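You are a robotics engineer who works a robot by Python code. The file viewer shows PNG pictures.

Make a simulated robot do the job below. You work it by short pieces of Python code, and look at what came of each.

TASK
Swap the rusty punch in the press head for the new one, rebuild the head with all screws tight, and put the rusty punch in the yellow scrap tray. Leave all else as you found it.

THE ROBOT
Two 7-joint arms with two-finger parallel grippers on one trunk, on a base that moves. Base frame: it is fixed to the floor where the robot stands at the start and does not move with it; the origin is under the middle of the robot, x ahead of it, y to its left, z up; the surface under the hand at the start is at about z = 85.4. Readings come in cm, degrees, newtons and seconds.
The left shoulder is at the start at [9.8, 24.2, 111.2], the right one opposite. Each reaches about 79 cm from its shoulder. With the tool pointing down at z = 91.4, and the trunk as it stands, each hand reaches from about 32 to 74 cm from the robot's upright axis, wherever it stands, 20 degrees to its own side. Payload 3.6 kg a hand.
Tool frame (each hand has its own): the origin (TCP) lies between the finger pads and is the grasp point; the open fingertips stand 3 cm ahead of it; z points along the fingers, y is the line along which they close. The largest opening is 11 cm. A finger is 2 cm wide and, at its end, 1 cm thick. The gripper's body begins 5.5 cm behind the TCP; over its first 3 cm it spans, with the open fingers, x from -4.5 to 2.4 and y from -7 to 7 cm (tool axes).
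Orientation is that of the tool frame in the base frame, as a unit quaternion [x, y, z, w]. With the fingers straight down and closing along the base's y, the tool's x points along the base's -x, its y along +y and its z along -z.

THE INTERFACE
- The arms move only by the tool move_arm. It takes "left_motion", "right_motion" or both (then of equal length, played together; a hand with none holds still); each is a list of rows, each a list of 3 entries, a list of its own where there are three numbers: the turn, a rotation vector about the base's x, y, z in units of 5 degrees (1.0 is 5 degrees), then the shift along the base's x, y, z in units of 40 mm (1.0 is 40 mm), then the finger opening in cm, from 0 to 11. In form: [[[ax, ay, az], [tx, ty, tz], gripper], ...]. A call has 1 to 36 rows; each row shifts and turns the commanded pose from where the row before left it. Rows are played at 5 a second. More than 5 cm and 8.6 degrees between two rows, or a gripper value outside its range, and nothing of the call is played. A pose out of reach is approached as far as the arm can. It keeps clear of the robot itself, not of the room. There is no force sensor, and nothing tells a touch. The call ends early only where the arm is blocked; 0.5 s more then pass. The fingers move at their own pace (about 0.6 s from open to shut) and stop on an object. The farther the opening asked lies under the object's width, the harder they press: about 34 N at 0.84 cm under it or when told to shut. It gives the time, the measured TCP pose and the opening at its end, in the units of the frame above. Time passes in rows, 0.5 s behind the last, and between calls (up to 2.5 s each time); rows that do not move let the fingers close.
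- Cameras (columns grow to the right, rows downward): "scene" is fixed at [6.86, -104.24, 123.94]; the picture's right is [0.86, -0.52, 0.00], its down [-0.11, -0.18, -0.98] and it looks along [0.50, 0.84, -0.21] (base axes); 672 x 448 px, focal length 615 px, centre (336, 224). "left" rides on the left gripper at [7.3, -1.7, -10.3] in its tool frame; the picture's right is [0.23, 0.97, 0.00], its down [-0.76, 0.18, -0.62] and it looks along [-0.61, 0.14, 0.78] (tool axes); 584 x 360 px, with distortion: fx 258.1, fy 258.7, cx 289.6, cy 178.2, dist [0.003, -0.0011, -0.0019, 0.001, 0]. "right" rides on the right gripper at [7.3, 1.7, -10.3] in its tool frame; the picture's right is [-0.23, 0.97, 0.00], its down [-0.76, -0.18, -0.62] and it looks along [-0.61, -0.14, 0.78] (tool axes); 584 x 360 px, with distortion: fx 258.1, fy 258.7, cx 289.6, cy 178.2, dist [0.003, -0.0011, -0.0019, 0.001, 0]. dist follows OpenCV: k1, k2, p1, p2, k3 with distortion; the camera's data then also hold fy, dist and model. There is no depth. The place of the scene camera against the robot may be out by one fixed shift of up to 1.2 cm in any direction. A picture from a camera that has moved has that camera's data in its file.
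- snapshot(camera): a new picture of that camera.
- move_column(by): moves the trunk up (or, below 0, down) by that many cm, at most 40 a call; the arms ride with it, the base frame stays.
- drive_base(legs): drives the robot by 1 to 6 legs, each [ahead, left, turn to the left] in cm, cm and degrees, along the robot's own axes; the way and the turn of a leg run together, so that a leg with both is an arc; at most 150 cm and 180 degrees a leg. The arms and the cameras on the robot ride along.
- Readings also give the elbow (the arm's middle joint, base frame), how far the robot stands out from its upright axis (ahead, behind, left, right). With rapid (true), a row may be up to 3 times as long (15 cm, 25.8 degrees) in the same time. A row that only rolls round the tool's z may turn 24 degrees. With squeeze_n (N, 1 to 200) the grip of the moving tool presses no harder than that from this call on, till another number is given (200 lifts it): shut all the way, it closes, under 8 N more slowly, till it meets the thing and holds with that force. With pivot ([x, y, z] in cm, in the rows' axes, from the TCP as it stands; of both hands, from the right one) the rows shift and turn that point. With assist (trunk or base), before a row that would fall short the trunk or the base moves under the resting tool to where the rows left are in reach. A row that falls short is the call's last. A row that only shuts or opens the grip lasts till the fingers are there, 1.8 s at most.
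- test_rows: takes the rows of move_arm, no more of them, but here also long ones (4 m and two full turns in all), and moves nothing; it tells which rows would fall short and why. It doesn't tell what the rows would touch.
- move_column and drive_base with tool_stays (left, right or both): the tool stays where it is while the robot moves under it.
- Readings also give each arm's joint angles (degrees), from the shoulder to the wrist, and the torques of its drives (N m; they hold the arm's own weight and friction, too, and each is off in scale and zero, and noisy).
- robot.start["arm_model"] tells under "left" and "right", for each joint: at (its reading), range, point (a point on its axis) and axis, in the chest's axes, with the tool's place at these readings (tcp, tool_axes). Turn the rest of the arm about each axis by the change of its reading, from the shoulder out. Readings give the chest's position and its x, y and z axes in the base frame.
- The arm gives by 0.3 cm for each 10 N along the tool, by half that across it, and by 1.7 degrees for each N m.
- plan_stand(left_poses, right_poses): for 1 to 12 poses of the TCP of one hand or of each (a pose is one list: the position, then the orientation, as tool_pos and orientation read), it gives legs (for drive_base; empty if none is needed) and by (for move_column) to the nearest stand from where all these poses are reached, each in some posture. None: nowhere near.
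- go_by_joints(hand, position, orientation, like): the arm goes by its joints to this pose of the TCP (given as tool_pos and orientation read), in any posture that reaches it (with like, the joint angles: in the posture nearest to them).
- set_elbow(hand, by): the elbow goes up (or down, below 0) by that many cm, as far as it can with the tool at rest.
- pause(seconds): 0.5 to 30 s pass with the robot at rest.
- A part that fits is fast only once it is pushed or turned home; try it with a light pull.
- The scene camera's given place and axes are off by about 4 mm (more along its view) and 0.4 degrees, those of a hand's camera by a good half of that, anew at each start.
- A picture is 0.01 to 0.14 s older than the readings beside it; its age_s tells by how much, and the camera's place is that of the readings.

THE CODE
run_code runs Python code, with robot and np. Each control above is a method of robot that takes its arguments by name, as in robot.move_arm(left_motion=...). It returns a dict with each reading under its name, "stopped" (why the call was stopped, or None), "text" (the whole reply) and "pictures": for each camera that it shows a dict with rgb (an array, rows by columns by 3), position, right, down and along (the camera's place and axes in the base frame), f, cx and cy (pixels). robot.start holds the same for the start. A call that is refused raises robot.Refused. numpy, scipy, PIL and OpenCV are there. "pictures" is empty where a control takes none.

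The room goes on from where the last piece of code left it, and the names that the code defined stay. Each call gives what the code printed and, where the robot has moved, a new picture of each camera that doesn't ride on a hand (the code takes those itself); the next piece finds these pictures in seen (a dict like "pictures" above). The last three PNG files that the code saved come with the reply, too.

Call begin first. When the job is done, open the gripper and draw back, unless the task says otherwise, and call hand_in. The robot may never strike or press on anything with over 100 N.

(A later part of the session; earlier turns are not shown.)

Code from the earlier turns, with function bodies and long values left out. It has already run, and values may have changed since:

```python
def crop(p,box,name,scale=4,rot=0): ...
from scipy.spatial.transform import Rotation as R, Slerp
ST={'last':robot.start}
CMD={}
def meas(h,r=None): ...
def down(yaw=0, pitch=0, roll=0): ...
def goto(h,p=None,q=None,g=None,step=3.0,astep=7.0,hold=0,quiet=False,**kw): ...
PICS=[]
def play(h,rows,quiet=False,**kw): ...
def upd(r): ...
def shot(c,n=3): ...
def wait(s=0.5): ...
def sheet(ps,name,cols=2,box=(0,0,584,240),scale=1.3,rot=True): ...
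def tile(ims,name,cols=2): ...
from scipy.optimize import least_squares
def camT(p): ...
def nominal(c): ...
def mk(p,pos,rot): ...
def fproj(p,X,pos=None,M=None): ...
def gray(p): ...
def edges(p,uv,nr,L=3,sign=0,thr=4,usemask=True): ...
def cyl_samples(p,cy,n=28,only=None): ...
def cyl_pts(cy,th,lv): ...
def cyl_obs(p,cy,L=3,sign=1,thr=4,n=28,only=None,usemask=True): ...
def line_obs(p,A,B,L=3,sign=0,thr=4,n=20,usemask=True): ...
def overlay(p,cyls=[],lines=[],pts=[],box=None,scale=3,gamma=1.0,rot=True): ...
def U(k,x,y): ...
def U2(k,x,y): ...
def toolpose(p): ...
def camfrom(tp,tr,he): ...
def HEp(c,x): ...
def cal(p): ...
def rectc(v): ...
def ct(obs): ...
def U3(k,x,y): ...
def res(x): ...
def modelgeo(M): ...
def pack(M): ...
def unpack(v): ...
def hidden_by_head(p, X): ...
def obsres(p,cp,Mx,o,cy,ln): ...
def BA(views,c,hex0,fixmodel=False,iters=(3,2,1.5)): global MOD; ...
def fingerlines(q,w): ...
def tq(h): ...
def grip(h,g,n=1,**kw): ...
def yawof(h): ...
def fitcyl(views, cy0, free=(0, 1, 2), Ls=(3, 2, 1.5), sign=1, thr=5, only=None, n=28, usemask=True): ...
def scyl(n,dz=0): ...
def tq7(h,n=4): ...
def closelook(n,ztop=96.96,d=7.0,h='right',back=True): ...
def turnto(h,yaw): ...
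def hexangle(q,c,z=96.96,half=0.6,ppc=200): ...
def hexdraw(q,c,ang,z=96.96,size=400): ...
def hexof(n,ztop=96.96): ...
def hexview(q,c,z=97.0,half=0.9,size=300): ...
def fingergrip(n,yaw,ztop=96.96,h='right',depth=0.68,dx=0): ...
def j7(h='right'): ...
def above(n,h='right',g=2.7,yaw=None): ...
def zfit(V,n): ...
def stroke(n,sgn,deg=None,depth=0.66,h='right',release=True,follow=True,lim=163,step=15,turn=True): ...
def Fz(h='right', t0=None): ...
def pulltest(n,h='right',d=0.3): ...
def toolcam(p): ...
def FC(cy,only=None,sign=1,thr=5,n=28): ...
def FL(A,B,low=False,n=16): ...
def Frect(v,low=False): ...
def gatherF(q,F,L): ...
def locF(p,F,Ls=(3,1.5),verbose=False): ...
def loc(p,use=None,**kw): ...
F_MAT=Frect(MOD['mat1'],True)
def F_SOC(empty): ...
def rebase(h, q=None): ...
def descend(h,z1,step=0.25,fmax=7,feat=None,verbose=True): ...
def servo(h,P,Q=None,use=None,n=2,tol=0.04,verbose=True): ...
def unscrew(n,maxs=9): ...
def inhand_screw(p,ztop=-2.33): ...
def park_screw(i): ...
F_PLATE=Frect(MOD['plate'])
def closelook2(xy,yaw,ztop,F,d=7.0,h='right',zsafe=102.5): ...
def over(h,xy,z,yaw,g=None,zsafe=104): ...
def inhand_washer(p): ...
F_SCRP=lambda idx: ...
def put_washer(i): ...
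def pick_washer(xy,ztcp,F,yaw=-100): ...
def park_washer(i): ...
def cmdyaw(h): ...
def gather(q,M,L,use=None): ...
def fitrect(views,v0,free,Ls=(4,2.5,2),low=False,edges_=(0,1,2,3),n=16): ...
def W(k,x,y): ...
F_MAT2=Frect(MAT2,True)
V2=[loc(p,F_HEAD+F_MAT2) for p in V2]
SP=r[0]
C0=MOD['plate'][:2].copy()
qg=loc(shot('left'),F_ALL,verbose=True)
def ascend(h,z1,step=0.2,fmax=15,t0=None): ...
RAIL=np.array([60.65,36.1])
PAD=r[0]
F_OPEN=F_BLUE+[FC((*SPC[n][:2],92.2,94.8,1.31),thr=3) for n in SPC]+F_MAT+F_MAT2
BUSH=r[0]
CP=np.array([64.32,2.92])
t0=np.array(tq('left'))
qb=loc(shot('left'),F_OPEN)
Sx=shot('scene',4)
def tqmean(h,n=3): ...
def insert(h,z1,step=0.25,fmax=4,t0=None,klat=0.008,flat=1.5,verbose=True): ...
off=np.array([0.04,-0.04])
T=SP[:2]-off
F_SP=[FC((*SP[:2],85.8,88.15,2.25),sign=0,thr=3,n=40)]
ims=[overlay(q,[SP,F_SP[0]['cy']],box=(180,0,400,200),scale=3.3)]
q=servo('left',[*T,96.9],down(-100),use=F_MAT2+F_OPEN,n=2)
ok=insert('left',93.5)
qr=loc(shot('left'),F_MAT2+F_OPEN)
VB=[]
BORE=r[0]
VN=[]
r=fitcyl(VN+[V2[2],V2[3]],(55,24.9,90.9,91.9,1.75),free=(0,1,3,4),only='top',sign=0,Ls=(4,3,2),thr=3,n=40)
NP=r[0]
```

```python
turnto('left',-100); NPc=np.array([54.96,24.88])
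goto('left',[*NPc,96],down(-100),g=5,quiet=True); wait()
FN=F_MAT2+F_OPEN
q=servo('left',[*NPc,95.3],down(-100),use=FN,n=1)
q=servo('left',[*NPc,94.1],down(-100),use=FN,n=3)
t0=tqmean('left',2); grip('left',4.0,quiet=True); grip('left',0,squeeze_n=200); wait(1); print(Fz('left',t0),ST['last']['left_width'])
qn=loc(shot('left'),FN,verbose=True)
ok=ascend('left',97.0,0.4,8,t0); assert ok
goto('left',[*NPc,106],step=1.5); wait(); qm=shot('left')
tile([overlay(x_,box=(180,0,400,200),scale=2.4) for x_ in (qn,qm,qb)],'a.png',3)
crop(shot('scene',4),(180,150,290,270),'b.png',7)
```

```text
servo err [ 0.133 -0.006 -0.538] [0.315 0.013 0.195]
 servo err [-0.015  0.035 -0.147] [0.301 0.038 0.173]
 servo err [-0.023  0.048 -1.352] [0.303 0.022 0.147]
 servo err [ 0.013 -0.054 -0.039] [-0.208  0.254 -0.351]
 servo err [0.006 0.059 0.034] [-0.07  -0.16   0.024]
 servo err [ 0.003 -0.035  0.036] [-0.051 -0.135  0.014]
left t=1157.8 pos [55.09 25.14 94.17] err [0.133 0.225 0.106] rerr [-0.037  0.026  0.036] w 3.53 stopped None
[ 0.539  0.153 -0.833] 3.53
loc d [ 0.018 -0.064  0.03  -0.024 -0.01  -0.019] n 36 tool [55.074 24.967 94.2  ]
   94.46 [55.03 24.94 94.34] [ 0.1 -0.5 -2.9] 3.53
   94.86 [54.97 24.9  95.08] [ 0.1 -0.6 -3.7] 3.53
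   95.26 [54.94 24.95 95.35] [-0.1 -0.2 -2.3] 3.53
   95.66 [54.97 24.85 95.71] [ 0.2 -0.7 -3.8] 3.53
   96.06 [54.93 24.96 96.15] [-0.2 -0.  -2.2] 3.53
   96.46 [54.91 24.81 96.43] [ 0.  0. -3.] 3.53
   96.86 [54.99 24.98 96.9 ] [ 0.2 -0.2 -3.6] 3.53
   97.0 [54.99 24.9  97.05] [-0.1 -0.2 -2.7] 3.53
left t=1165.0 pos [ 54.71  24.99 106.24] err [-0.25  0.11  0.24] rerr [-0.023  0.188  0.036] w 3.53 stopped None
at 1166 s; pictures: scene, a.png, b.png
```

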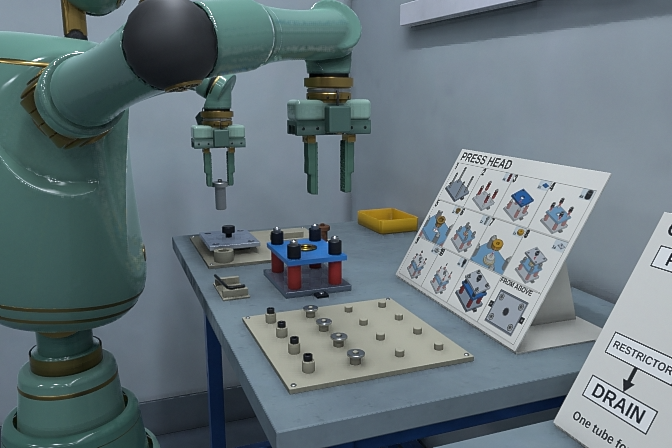

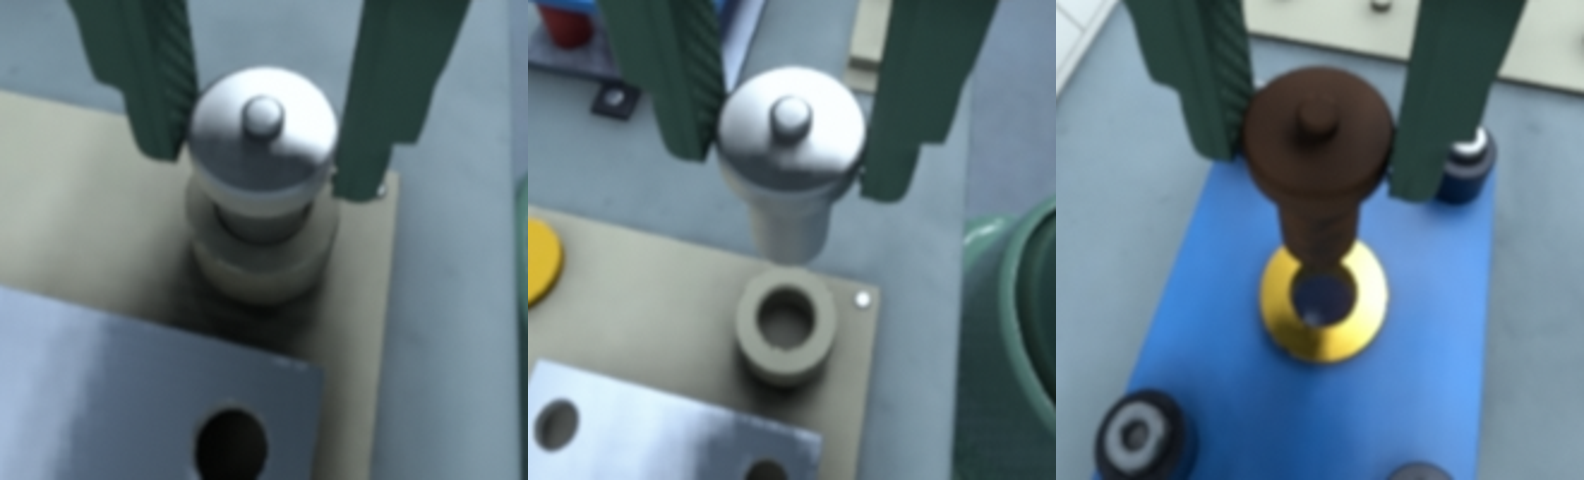

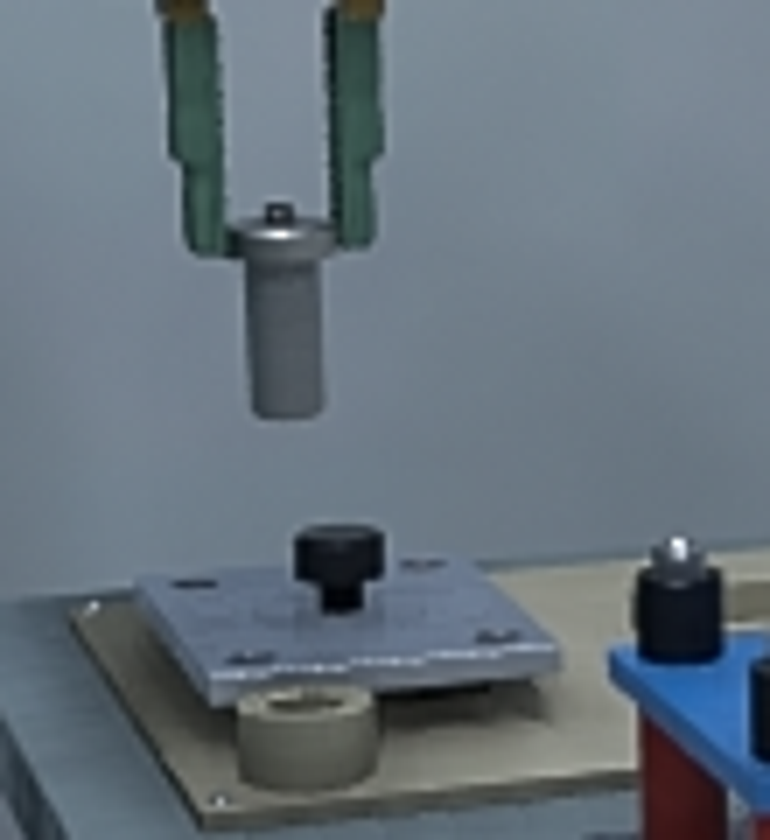

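```python
BC=np.array([64.35,2.89])
goto('left',[*BC,106],step=2,quiet=True); goto('left',[*BC,109],step=2,quiet=True); wait()
q=loc(shot('left',4),F_OPEN); tc=toolcam(q); tr_=toolcam(qb)
S=(0,0,-8.15,-3.15,1.2); Hd=(0,0,-3.15,-2.15,1.77)
tile([overlay(x_,[S,Hd],box=(230,50,350,190),scale=5.5,gamma=.7) for x_ in (tc,tr_)],'a.png',2)
overlay(tc,box=(230,50,350,190),scale=5.5,gamma=.7).save('b.png')
```

```text
at 1170 s; pictures: scene, a.png, b.png
```

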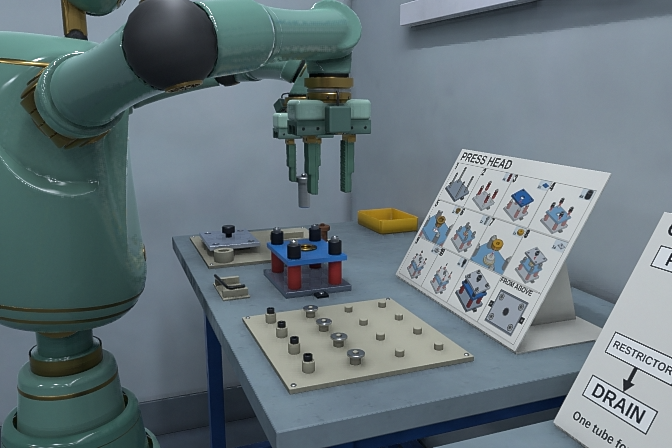

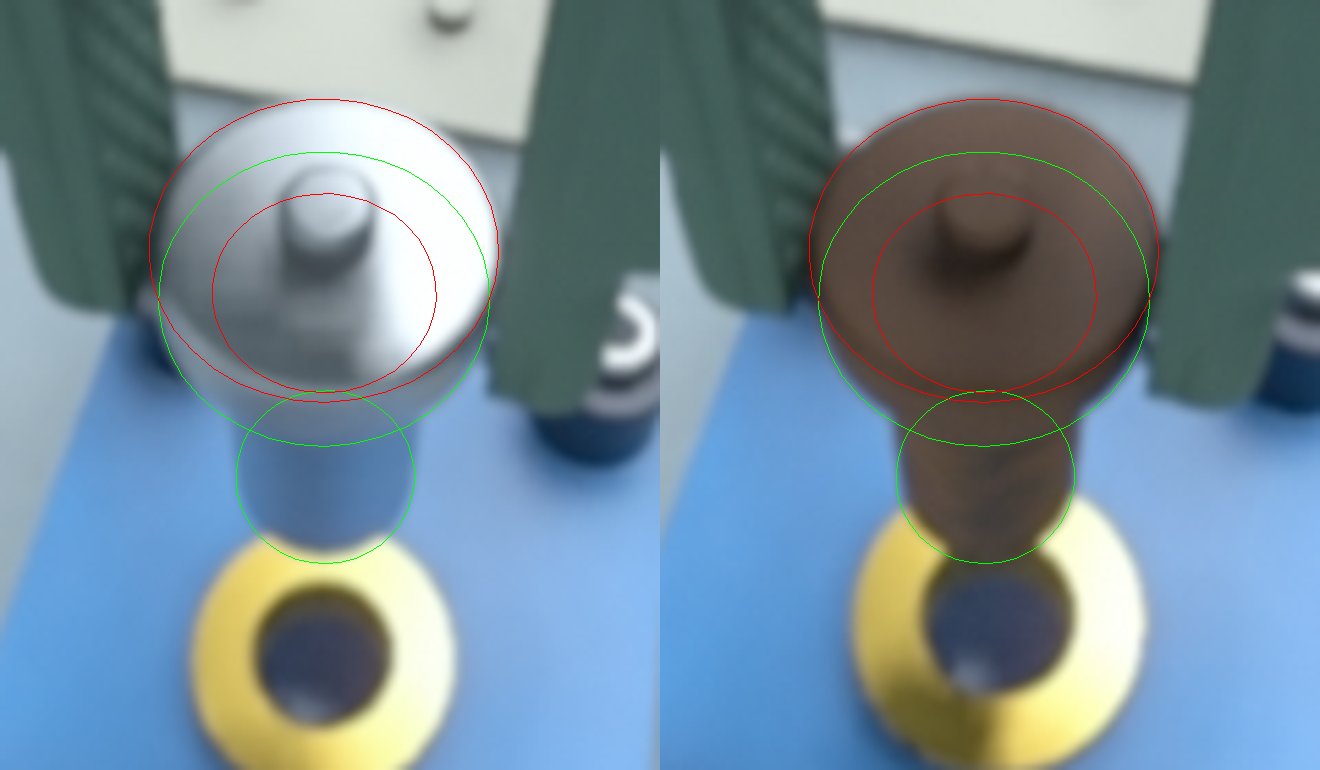

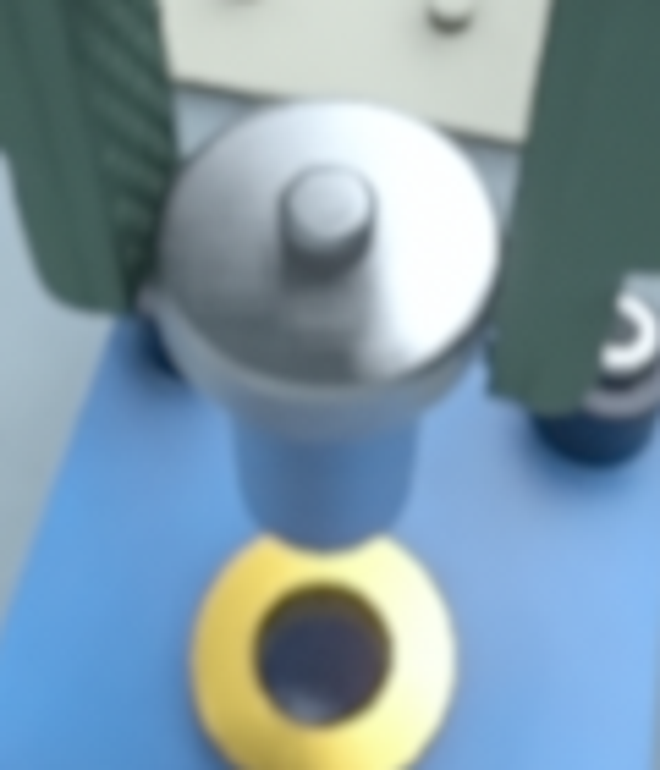

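```python
T=BC+[0.0,0.07]
goto('left',[*T,102],step=2,quiet=True); wait()
q=servo('left',[*T,101.3],down(-100),use=F_OPEN,n=3)
ok=insert('left',99.3,step=0.2,fmax=3.5)
qq=loc(shot('left'),F_OPEN)
tile([overlay(x_,box=(200,20,380,190),scale=3.5,gamma=.8) for x_ in (q,qq)],'a.png',2)
crop(shot('scene',4),(255,185,360,295),'b.png',7)
```

```text
servo err [-0.028 -0.087 -0.891] [-0.068 -0.053  0.059]
 servo err [0.103 0.01  0.021] [-0.029 -0.059  0.087]
 servo err [-0.082 -0.018 -0.004] [-0.045 -0.062  0.083]
 servo err [0.021 0.059 0.019] [-0.089 -0.051  0.098]
   [ 64.33   2.9  101.08] [ 64.33   2.85 101.01] [-0.2  0.1  0.3]
   [ 64.33   2.9  100.88] [ 64.39   2.91 100.97] [ 0.6 -0.7 -0.6]
   [ 64.33   2.9  100.68] [ 64.34   2.86 100.71] [ 0.4 -0.4 -0.6]
   [ 64.33   2.9  100.48] [ 64.28   2.88 100.49] [ 0.4 -0.4  0.2]
   [ 64.33   2.9  100.28] [ 64.27   2.89 100.25] [-0.1  0.7  0. ]
   [ 64.33   2.9  100.08] [64.3   2.79 99.93] [-0.2  0.4  0.5]
   [64.33  2.9  99.88] [64.29  3.1  99.72] [ 0.3 -0.1  0.3]
   [64.33  2.9  99.68] [64.2   3.02 99.48] [ 0.5 -0.6  0.1]
   [64.33  2.9  99.48] [64.22  2.96 99.27] [-0.2  0.5  0.6]
   [64.33  2.9  99.3 ] [64.28  2.98 99.2 ] [-0.1  0.3  0.5]
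at 1181 s; pictures: scene, a.png, b.png
```

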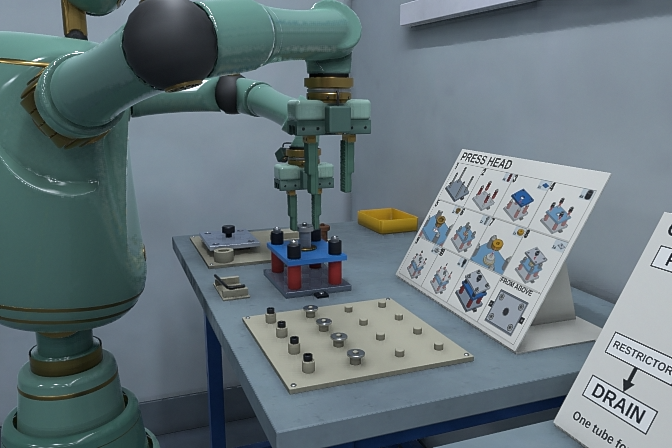

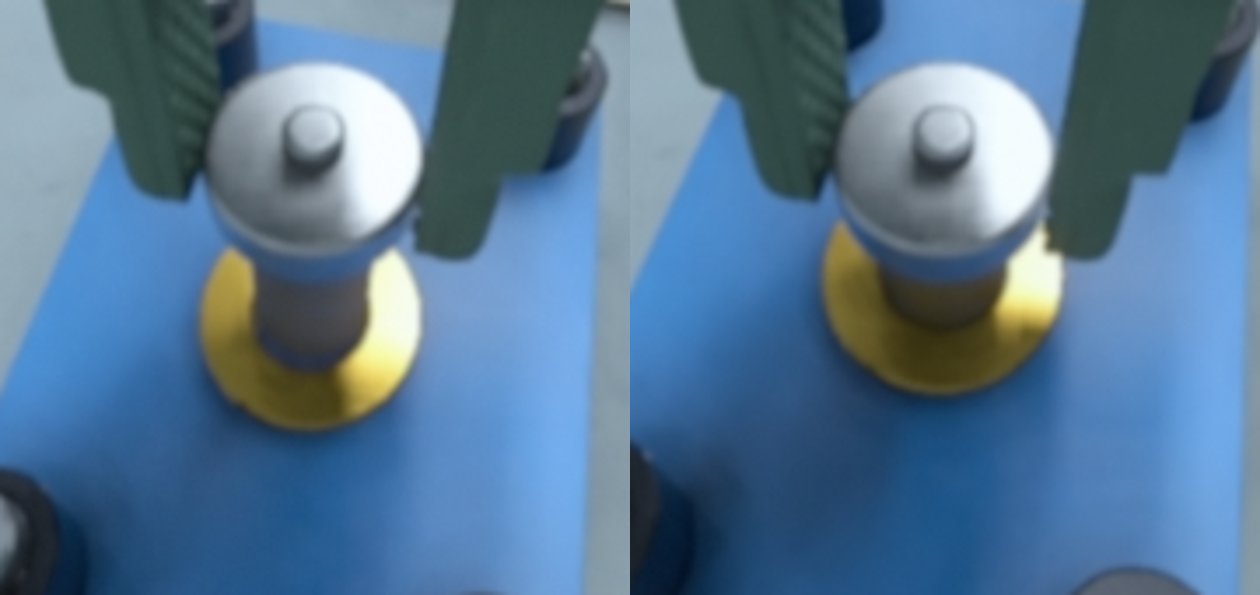

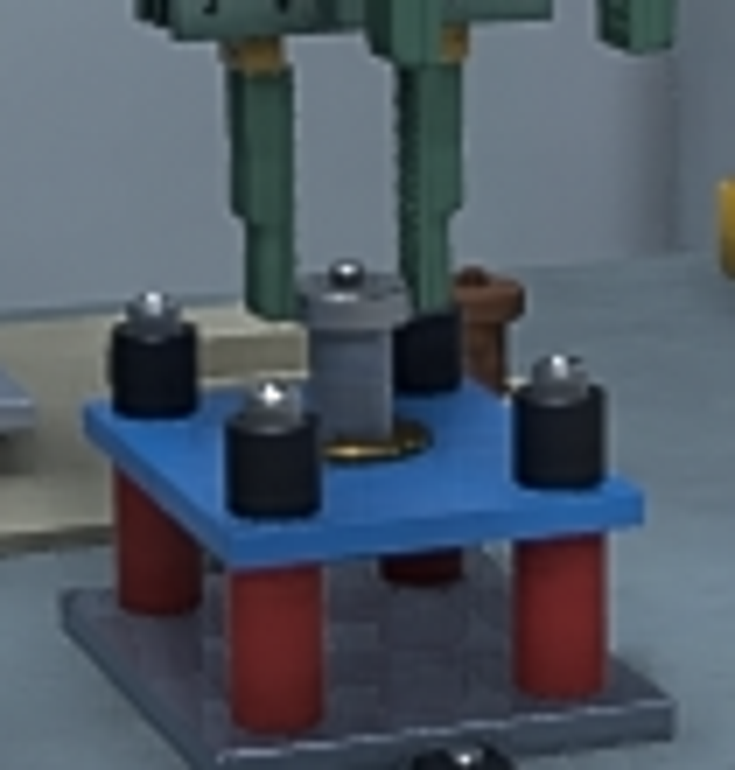

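```python
t0=tqmean('left')
ok=insert('left',96.2,step=0.4,fmax=4,t0=t0)
if ok: ok=insert('left',95.1,step=0.15,fmax=5,t0=t0)
qs=loc(shot('left'),F_OPEN,verbose=True)
assert qs['tool'][0][2]<95.85
grip('left',5.5,quiet=True); goto('left',[*BC,99],step=1.5,quiet=True)
VQ=[]
for P,Q in [([*C0,100],down(-100,0)),([*C0,101],down(-100,20)),([*C0,100],down(-10,0)),([*C0,100],down(-190,0))]:
    if abs((Q*CMD['left'][1].inv()).as_rotvec(degrees=True)[2])>100: turnto('left',-190)
    goto('left',P,Q,g=7,quiet=True); wait(); VQ.append(loc(shot('left'),F_OPEN))
r=fitcyl(VQ,(*BC,92.45,93.45,1.77),free=(0,1),sign=0,Ls=(3,2),thr=3,n=40); print('head',r); NH=r[0]
r=fitcyl(VQ,(*BC,93.45,94.1,0.42),free=(0,1,3,4),sign=0,Ls=(3,2),thr=3,n=24); print('pin',r); PIN=r[0]
tile([overlay(q,[NH,PIN],box=(220,20,360,160),scale=2.8) for q in VQ]+[overlay(q,box=(220,20,360,160),scale=2.8) for q in VQ],'a.png',4)
crop(shot('scene',4),(255,195,360,305),'b.png',7)
```

```text
[64.33  2.9  98.9 ] [64.39  2.88 98.88] [-0.3  1.   0.8]
   [64.33  2.9  98.5 ] [64.41  3.07 98.41] [-0.4 -0.1  0.2]
   [64.33  2.9  98.1 ] [64.13  2.91 98.17] [-0.1  0.2  0.4]
   [64.33  2.9  97.7 ] [64.25  2.98 97.8 ] [0.  0.3 0. ]
   [64.33  2.9  97.3 ] [64.22  3.02 97.3 ] [0.1 0.6 0.7]
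   [64.33  2.9  96.9 ] [64.15  2.99 97.01] [0.8 0.3 0.4]
   [64.33  2.9  96.5 ] [64.26  2.93 96.35] [-0.   0.4 -0.1]
   [64.33  2.9  96.2 ] [64.23  2.96 96.12] [-0.2  0.6  1.1]
   [64.33  2.9  96.05] [64.32  2.96 96.  ] [-0.3  0.6  1.2]
   [64.33  2.9  95.9 ] [64.33  2.84 95.8 ] [0.1 0.2 0.5]
   [64.33  2.9  95.75] [64.35  2.97 95.73] [-0.3  0.4  2.4]
   [64.33  2.9  95.6 ] [64.36  2.96 95.72] [-1.6  1.9  7. ]
  contact [-1.1  1.   6.1] [64.37  2.96 95.72]
loc d [-0.044 -0.003 -0.014 -0.084  0.03  -0.047] n 74 tool [64.292  2.936 95.754]
head (array([64.309,  2.86 , 92.45 , 93.45 ,  1.77 ]), 0.39085802575775824, 112)
pin (array([64.286,  2.808, 93.45 , 94.013,  0.471]), 0.2705676761221214, 75)
at 1201 s; pictures: scene, a.png, b.png
```

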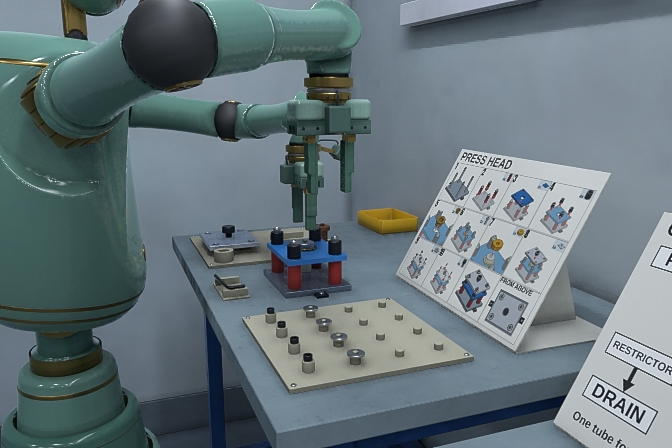

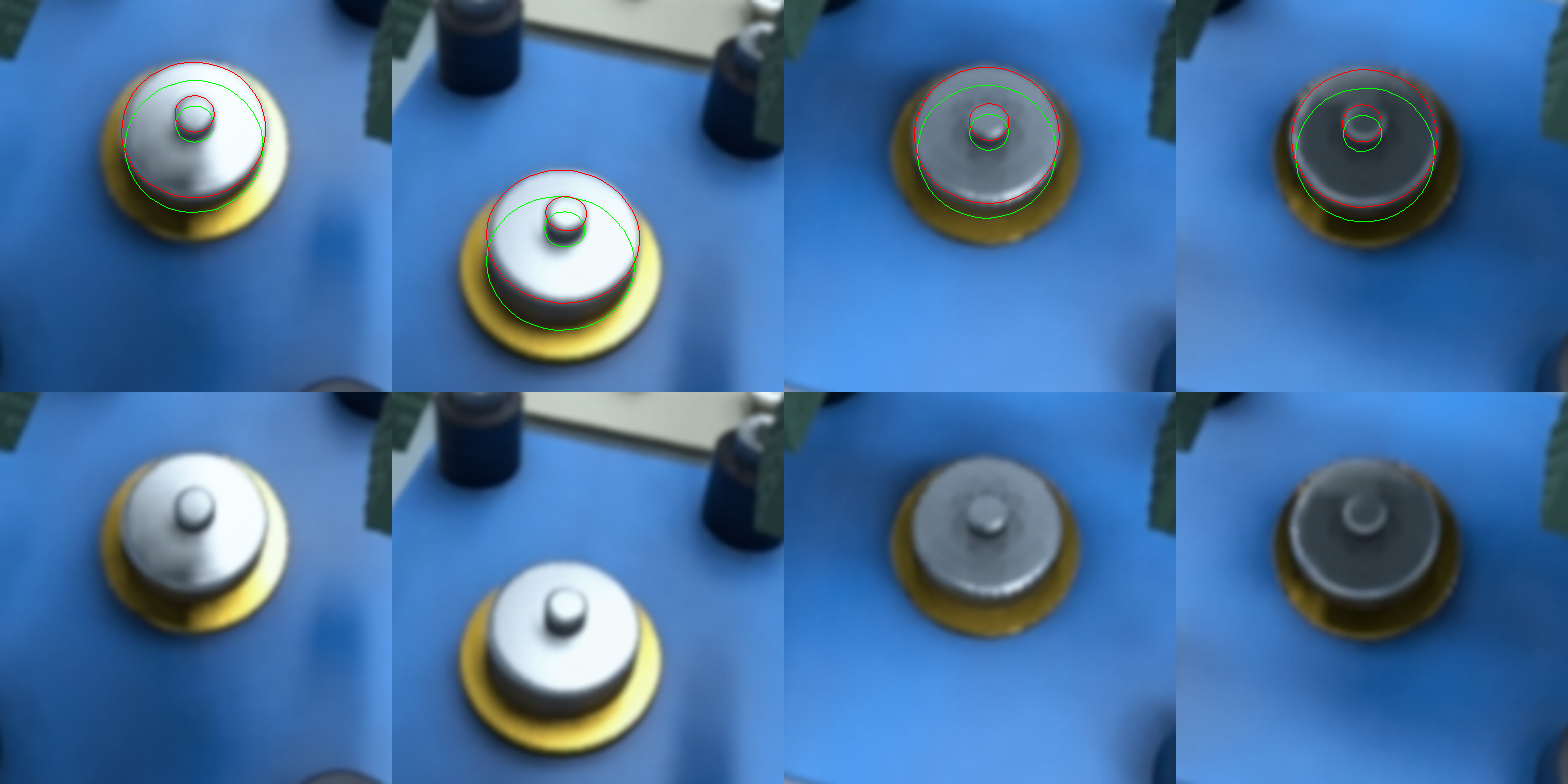

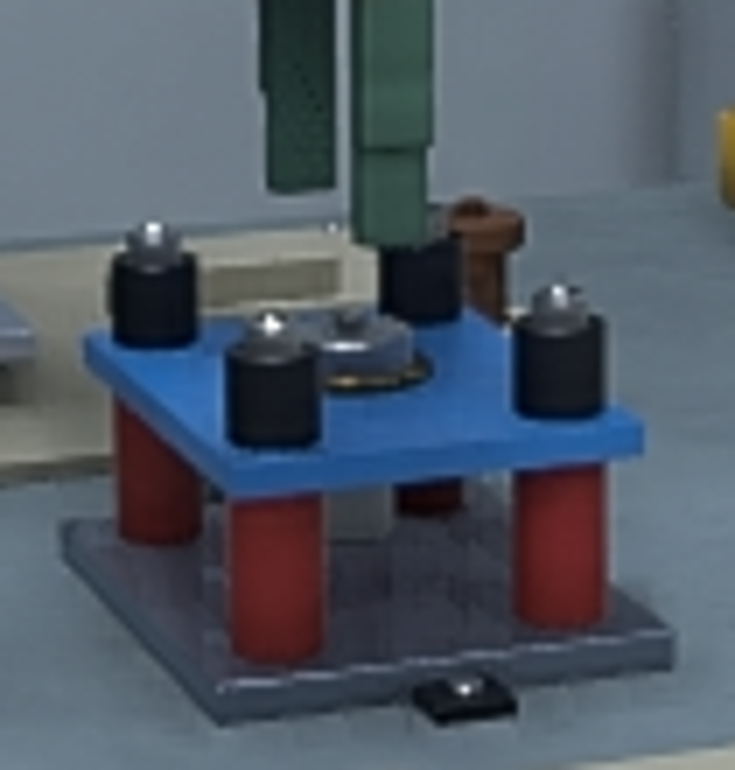

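```python
goto('left',[*C0,103],quiet=True); turnto('left',-100)
goto('left',[68.1,22.6,103],down(-100),g=6.2,quiet=True); goto('left',[68.1,22.6,94],quiet=True); wait()
q=loc(shot('left'),FN)
r=fitcyl([q],(68.15,22.6,85.8,87.0,2.2),free=(0,1),sign=0,Ls=(4,3,2),thr=3,n=48); print(r); PP=r[0][:2]
goto('left',[*PP,90],step=1.5,quiet=True); wait()
q1=servo('left',[*PP,89.9],down(-100),use=FN,n=1)
r=fitcyl([q1],(*PP,85.8,87.0,2.2),free=(0,1),sign=0,Ls=(4,3,2),thr=3,n=48); print(r); PP=r[0][:2]
q1=servo('left',[*PP,89.05],down(-100),use=FN,n=2)
grip('left',4.9,quiet=True); grip('left',0,squeeze_n=15); wait(1)
goto('left',CMD['left'][0]+[0,0,1.5],step=0.5,quiet=True); goto('left',[*PP,102],step=2,quiet=True); goto('left',[*C0,102],step=2); wait()
q=loc(shot('left'),F_OPEN); tc=toolcam(q)
r=fitcyl([tc],(0,0,-3.25,-2.05,2.2),free=(0,1),sign=0,Ls=(4,3,2),thr=3,n=48); print(r); PH=r[0]
r=fitcyl([tc],(0,0,-3.25,-2.05,0.55),free=(0,1,3),only='fulltop',sign=0,Ls=(4,3,2),thr=3,n=32); print(r); PHH=r[0]
tile([overlay(q1,[(*PP,85.8,87.0,2.2)],box=(200,20,380,190),scale=3.5),overlay(tc,[PH,PHH],box=(200,20,380,190),scale=3.5)],'a.png')
```

```text
(array([68.123, 22.609, 85.8  , 87.   ,  2.2  ]), 0.36143734052988746, 28)
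 servo err [ 0.148 -0.001 -0.064] [ 0.001  0.31  -0.354]
 servo err [-0.013 -0.101 -0.089] [ 0.286 -0.004  0.003]
(array([68.108, 22.865, 85.8  , 87.   ,  2.2  ]), 0.39122853359638804, 37)
 servo err [-0.033  0.157 -0.945] [ 0.286 -0.001  0.004]
 servo err [0.007 0.062 0.114] [ 0.29   0.06  -0.006]
 servo err [-0.037  0.02   0.102] [-0.151 -0.124  0.035]
left t=1212.5 pos [68.3  22.91 88.98] err [0.155 0.065 0.032] rerr [0.025 0.023 0.057] w 4.33 stopped None
left t=1218.8 pos [ 64.52   2.97 102.15] err [0.198 0.043 0.15 ] rerr [0.025 0.023 0.057] w 4.33 stopped None
(array([ 0.014,  0.04 , -3.25 , -2.05 ,  2.2  ]), 0.31810544049168443, 30)
(array([ 0.041, -0.038, -3.25 , -2.05 ,  0.546]), 0.13009303493473762, 21)
at 1219 s; pictures: scene, a.png
```

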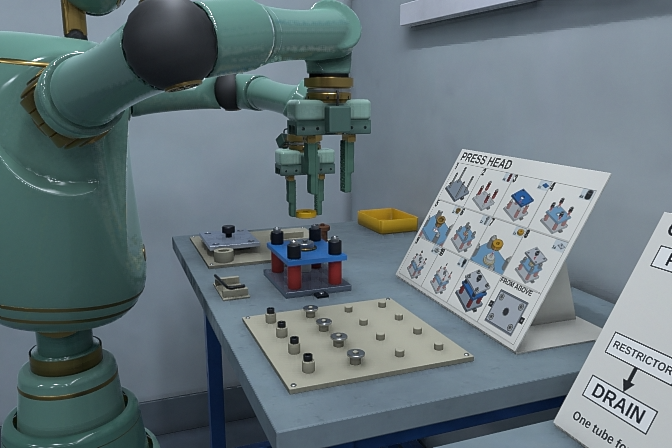

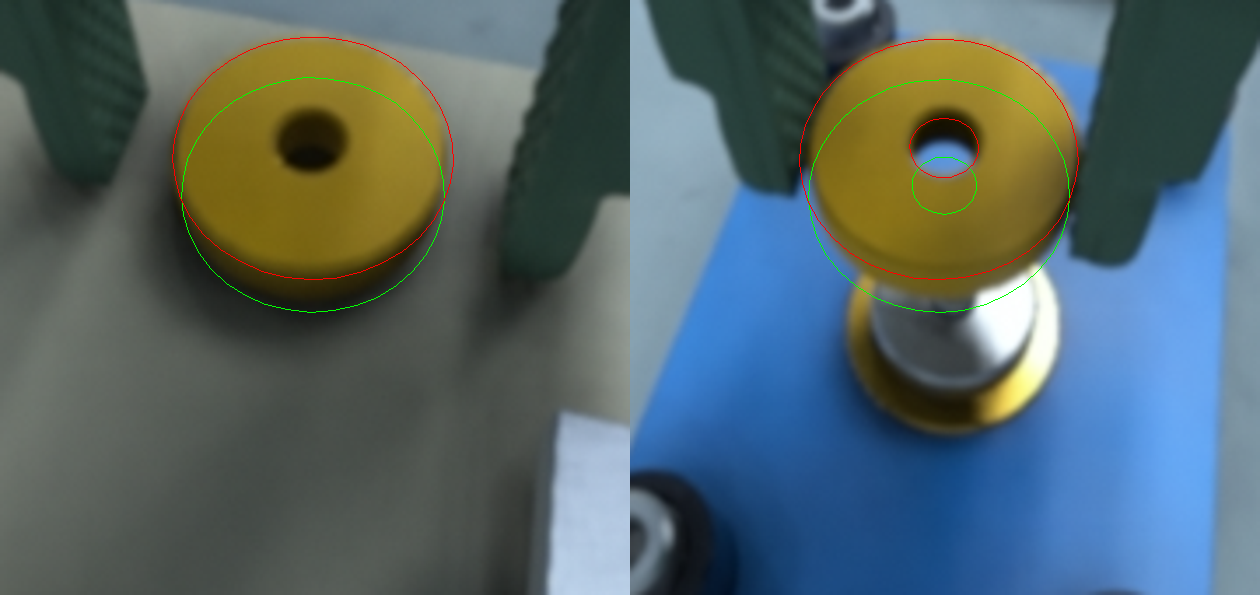

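```python
def colorpic(p,w):
    q=dict(p); gray(q); q['g']=(q['f32']@np.array(w,np.float32)); return q
def padfit(p):
    tc=colorpic(toolcam(p),[1,0.3,-1.3]); 
    a=fitcyl([tc],(0.1,0,-3.25,-2.05,2.2),free=(0,1),sign=-1,Ls=(6,4,2),thr=3,n=48)
    b=fitcyl([tc],(a[0][0],0,-3.25,-2.05,0.55),free=(0,1,3),only='fulltop',sign=1,Ls=(4,3,2),thr=2,n=32); return a,b,tc
a,b,tc=padfit(q); print(a,b)
old=[p for p in PICS if p.get('cam')=='left' and abs(p['width']-4.37)<0.01 and abs(p['tcp'][0][2]-102)<0.3]
a0,b0,tc0=padfit(old[-1]); print(a0,b0)
tile([overlay(tc,[a[0],b[0]],box=(200,20,380,190),scale=3.5),overlay(tc0,[a0[0],b0[0]],box=(200,20,380,190),scale=3.5)],'a.png')
```

```text
(array([ 0.065, -0.012, -3.25 , -2.05 ,  2.2  ]), 0.11002580843597348, 19) (array([ 0.074, -0.052, -3.25 , -2.05 ,  0.547]), 0.22964831016962678, 30)
(array([-0.06 ,  0.062, -3.25 , -2.05 ,  2.2  ]), 0.26633054096682396, 26) (array([-0.121, -0.028, -3.25 , -2.05 ,  0.595]), 0.19130093300160353, 29)
at 1219 s; pictures: a.png
```

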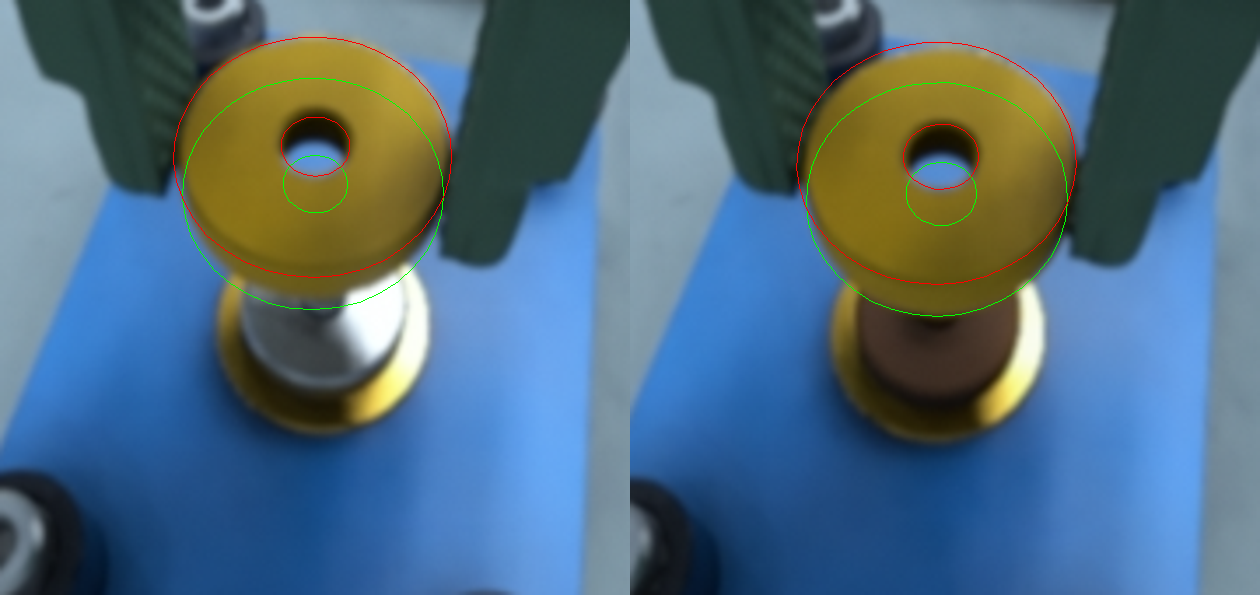

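```python
T=np.array([64.30,2.85])+0.21*down(-100).apply([1,0,0])[:2]
goto('left',[*T,98.3],step=1.5,quiet=True); wait()
q=servo('left',[*T,97.7],down(-100),use=F_OPEN,n=3)
ok=insert('left',96.3,step=0.15,fmax=2.5,flat=1.2)
qq=loc(shot('left'),F_OPEN,verbose=True)
tile([overlay(x_,box=(200,20,380,190),scale=3.5,gamma=.8) for x_ in (q,qq)],'a.png',2)
crop(shot('scene',4),(255,195,360,305),'b.png',7)
```

```text
servo err [-0.097 -0.091 -0.628] [-0.213 -0.21   0.052]
 servo err [0.003 0.019 0.05 ] [0.014 0.055 0.112]
 servo err [ 0.039 -0.008 -0.004] [0.03  0.042 0.101]
   [64.3   3.06 97.55] [64.24  3.06 97.72] [-0.3  0.6  1.1]
   [64.3   3.06 97.4 ] [64.25  3.12 97.54] [-0.1  0.2  0.2]
   [64.3   3.06 97.25] [64.14  3.15 97.21] [ 0.1 -0.1 -0.1]
   [64.3   3.06 97.1 ] [64.13  3.13 97.15] [-0.2  0.3  0.4]
   [64.3   3.06 96.95] [64.23  2.98 97.13] [ 0.9 -0.2  0.5]
   [64.3   3.06 96.8 ] [64.18  3.08 96.94] [-0.2  0.5  0.3]
   [64.3   3.06 96.65] [64.34  3.07 96.75] [-0.5  0.   2.3]
   [64.3   3.06 96.5 ] [64.34  3.06 96.75] [-0.9  0.8  4.4]
  contact [-0.8  1.   4. ] [64.34  3.06 96.75]
loc d [-0.043 -0.026  0.015  0.005  0.015 -0.023] n 70 tool [64.319  3.04  96.785]
at 1229 s; pictures: scene, a.png, b.png
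```

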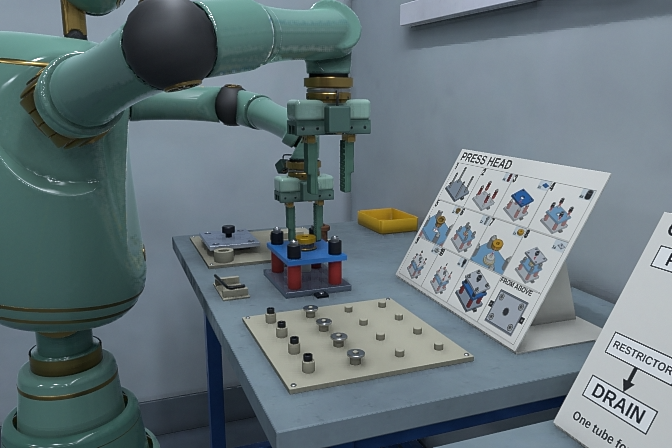

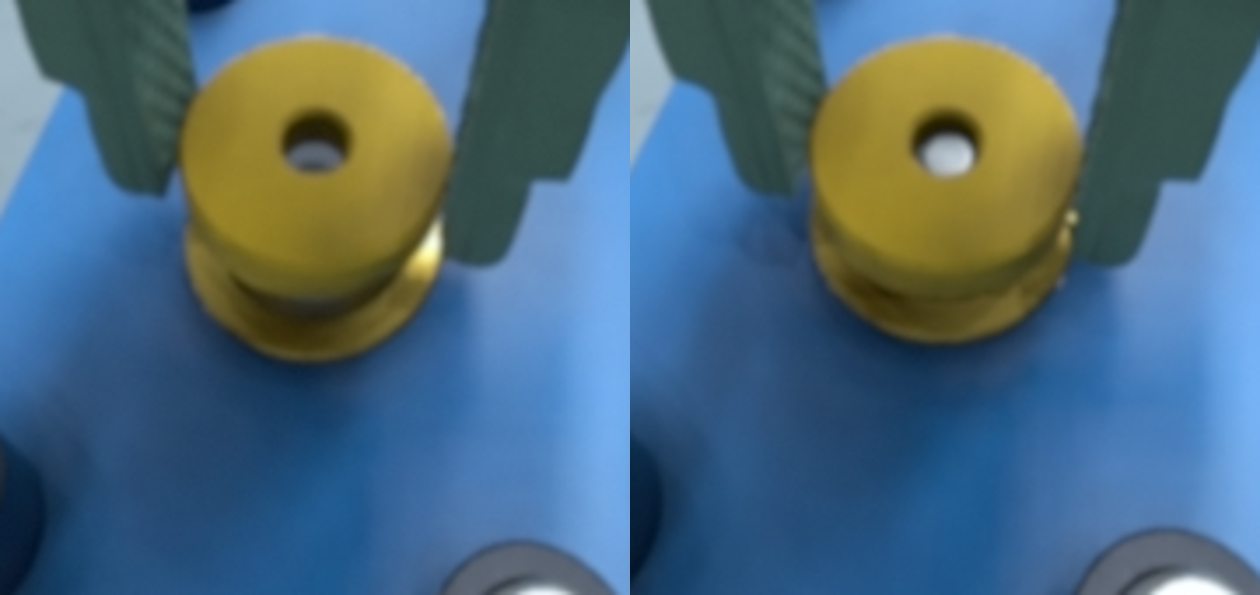

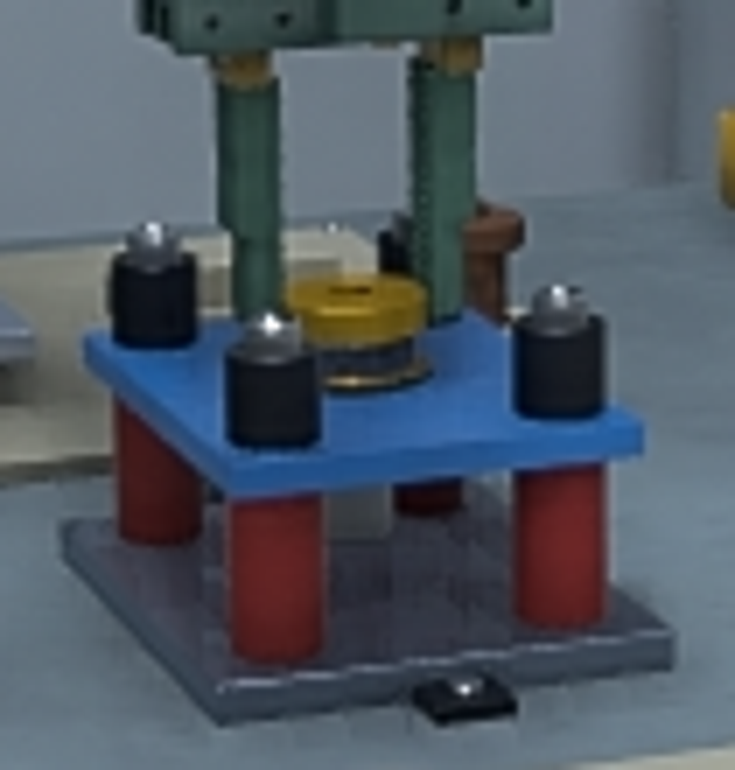

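```python
grip('left',6.2,quiet=True); goto('left',[*C0,104],step=1.5,quiet=True); wait()
q=loc(shot('left'),F_OPEN); print('pad',fitcyl([q],PAD,free=(2,),only='top',sign=0,Ls=(3,2),thr=3,n=48),PAD)
ims=[overlay(q,[PAD],box=(150,0,450,200),scale=2.5)]
goto('left',[*RAIL,104],step=2,g=5.2,quiet=True); goto('left',[*RAIL,99],quiet=True); wait()
q1=loc(shot('left'),FN)
goto('left',[*RAIL,95.5],quiet=True); wait(); q2=loc(shot('left'),FN)
r=fitrect([q1,q2],[*RAIL,-9.97,5.969,7.986,88.3],(0,1,2,5),Ls=(5,3,2)); print(r); PL2=r[0]
ims.append(overlay(q1,[],[(f['A'],f['B']) for f in Frect(PL2)],box=(150,0,450,200),scale=2.5)); tile(ims,'a.png')
def platefit(p,v0=None):
    # plate pose in the tool frame (z up), 6 dof, from its edges and the four holes
    tc=toolcam(p); gray(tc); v=np.array(v0 if v0 is not None else [0,0,-3.79,0,0,90.],float); v00=v.copy()
    C=np.array([[-1,1,0],[-1,-1,0],[1,-1,0],[1,1,0]])*[5.969,7.986,0]
    W=lambda v,X:R.from_euler('zyx',v[:2:-1],degrees=True).apply(X)+v[:3]
    for L in (4,2.5,2):
        Xs=[];E=[];N=[]
        for i in range(4):
            A,B=C[i],C[(i+1)%4]; s_,e,nr=line_obs(tc,W(v,A),W(v,B),L=L,thr=3,n=24)
            if len(s_)>2: Xs.append(A+s_[:,None]*(B-A));E.append(e);N.append(nr)
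        Xs,E,N=map(np.vstack,(Xs,E,N))
        f=lambda w:np.r_[((fproj(tc,W(w,Xs))-E)*N).sum(1)/.3,(w-v00)/[.3,.1,.1,.5,.3,3]]
        v=least_squares(f,v,loss='cauchy').x
    return v,len(Xs),overlay(tc,[],[(W(v,C[i]),W(v,C[(i+1)%4])) for i in range(4)],scale=1.4)
PF0=platefit(qg); print(PF0[:2]); print(qg['tool'][0],(qg['tool'][1]*down(-100).inv()).as_rotvec(degrees=True))
PF0[2].save('b.png')
```

```text
pad (array([64.31 ,  2.891, 93.251, 94.256,  2.218]), 0.41599366090759093, 26) [64.31   2.891 93.7   94.705  2.218]
(array([60.523, 35.871, -9.983,  5.969,  7.986, 88.337]), 0.13485087604011764, 70)
(array([ 0.102, -0.04 , -3.797,  0.075,  0.098, 90.042]), 51)
[64.364  2.993 99.589] [-0.097 -0.003  0.014]
at 1238 s; pictures: scene, a.png, b.png
```

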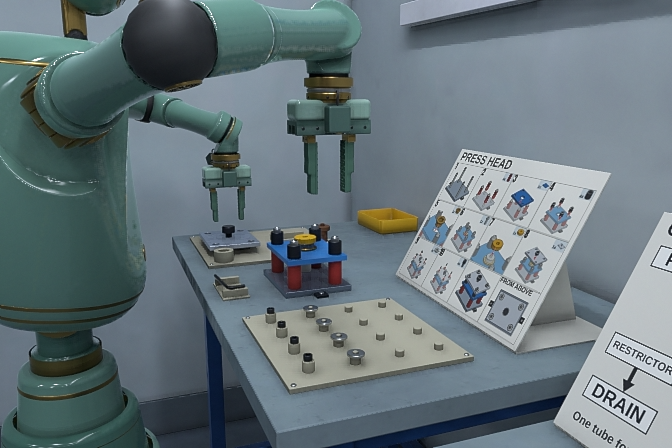

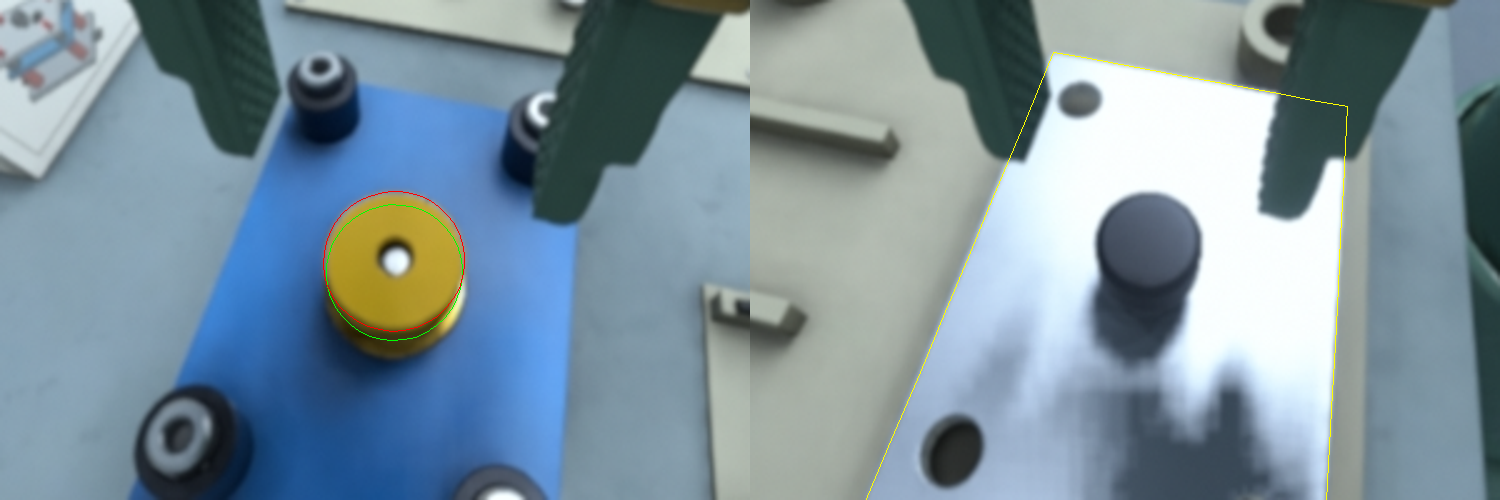

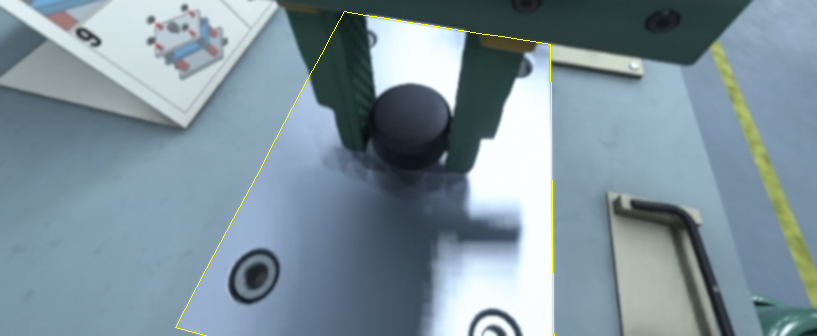

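```python
FP2=Frect(PL2)+F_MAT2
goto('left',[*PL2[:2],92.6],step=1.5,quiet=True); wait()
q=servo('left',[*PL2[:2],92.13],down(-100),use=FP2,n=3)
t0=tqmean('left',2); grip('left',3.6,quiet=True); grip('left',0,squeeze_n=200); wait(); print(Fz('left',t0))
print(platefit(shot('left'))[:2])
ok=ascend('left',93.0,0.3,12,t0); assert ok
goto('left',[*PL2[:2],104],step=1.5,quiet=True); goto('left',[*C0,104],step=2,quiet=True); goto('left',[*C0,101.8],step=1,quiet=True); wait()
p=shot('left',4); PF=platefit(p); print(PF[:2]); PF[2].save('a.png')
crop(shot('scene',4),(255,185,360,295),'b.png',7)
```

```text
servo err [-0.054  0.213 -0.547] [0.005 0.133 0.002]
 servo err [-0.033 -0.076 -0.032] [-0.011  0.065 -0.052]
 servo err [ 0.073 -0.05   0.024] [ 0.057  0.09  -0.002]
 servo err [ 0.071 -0.053  0.021] [ 0.056  0.094 -0.013]
left t=1244.6 pos [60.56 35.93 92.18] err [0.108 0.006 0.071] rerr [0.246 0.403 0.171] w 3.16 stopped None
[-0.776  0.471  1.65 ]
(array([-0.057, -0.006, -3.762, -0.043, -0.413, 89.884]), 58)
   92.41 [60.46 36.   92.24] [-0.1 -0.3 -7.1] 3.16
   92.71 [60.37 36.   92.53] [-0.1 -0.1 -6.2] 3.16
   93.0 [60.44 35.97 93.1 ] [ 0.3 -0.6 -7.4] 3.16
(array([ 0.019,  0.002, -3.751, -0.366, -0.069, 89.851]), 56)
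at 1254 s; pictures: scene, a.png, b.png
```

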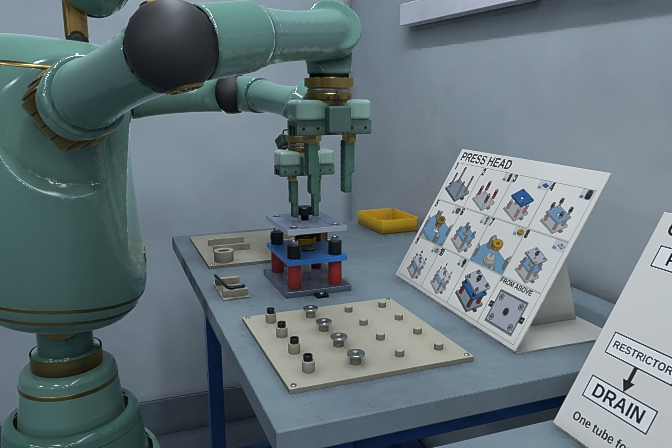

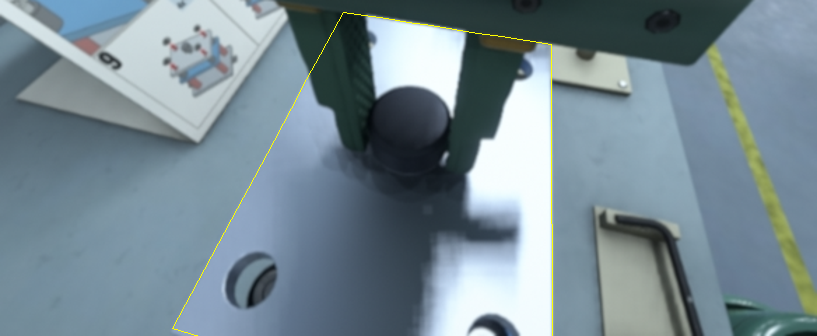

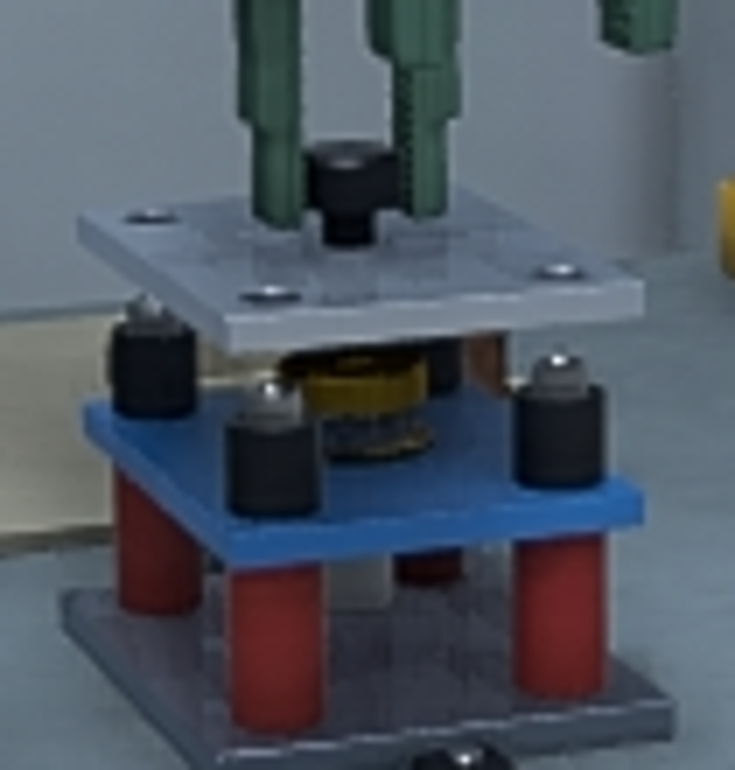

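```python
T=np.array([64.32,2.91])
q=servo('left',[*T,101.0],down(-99.9),use=F_MAT,n=3)
ok=insert('left',99.0,step=0.15,fmax=6,flat=1.5)
q=loc(shot('left'),F_MAT,verbose=True); overlay(q,[],[(f['A'],f['B']) for f in F_PLATE],scale=2.4).save('a.png')
crop(shot('scene',4),(255,195,360,305),'b.png',7)
```

```text
servo err [-0.065  0.074 -0.98 ] [ 0.037 -0.116  0.041]
 servo err [0.13  0.119 0.062] [-0.003 -0.077  0.083]
 servo err [-0.023  0.006 -0.026] [-0.007 -0.16   0.02 ]
   [ 64.34   2.9  100.88] [ 64.23   3.03 100.85] [ 0.  -0.   0.1]
   [ 64.34   2.9  100.73] [ 64.39   2.83 100.61] [ 0.   0.2 -0.1]
   [ 64.34   2.9  100.58] [ 64.45   3.01 100.57] [-0.2  0.3  0.3]
   [ 64.34   2.9  100.43] [ 64.17   3.05 100.49] [-0.4  0.6  0.9]
   [ 64.34   2.9  100.28] [ 64.14   3.03 100.44] [-0.1 -1.1  2.9]
   [ 64.34   2.9  100.13] [ 64.14   2.95 100.32] [-0.2 -3.2  7.1]
  contact [ 0.1 -3.1  5.7] [ 64.15   2.94 100.31]
loc d [-0.007 -0.041  0.041 -0.041  0.026  0.019] n 4 tool [ 64.183   2.947 100.365]
at 1261 s; pictures: scene, a.png, b.png
```

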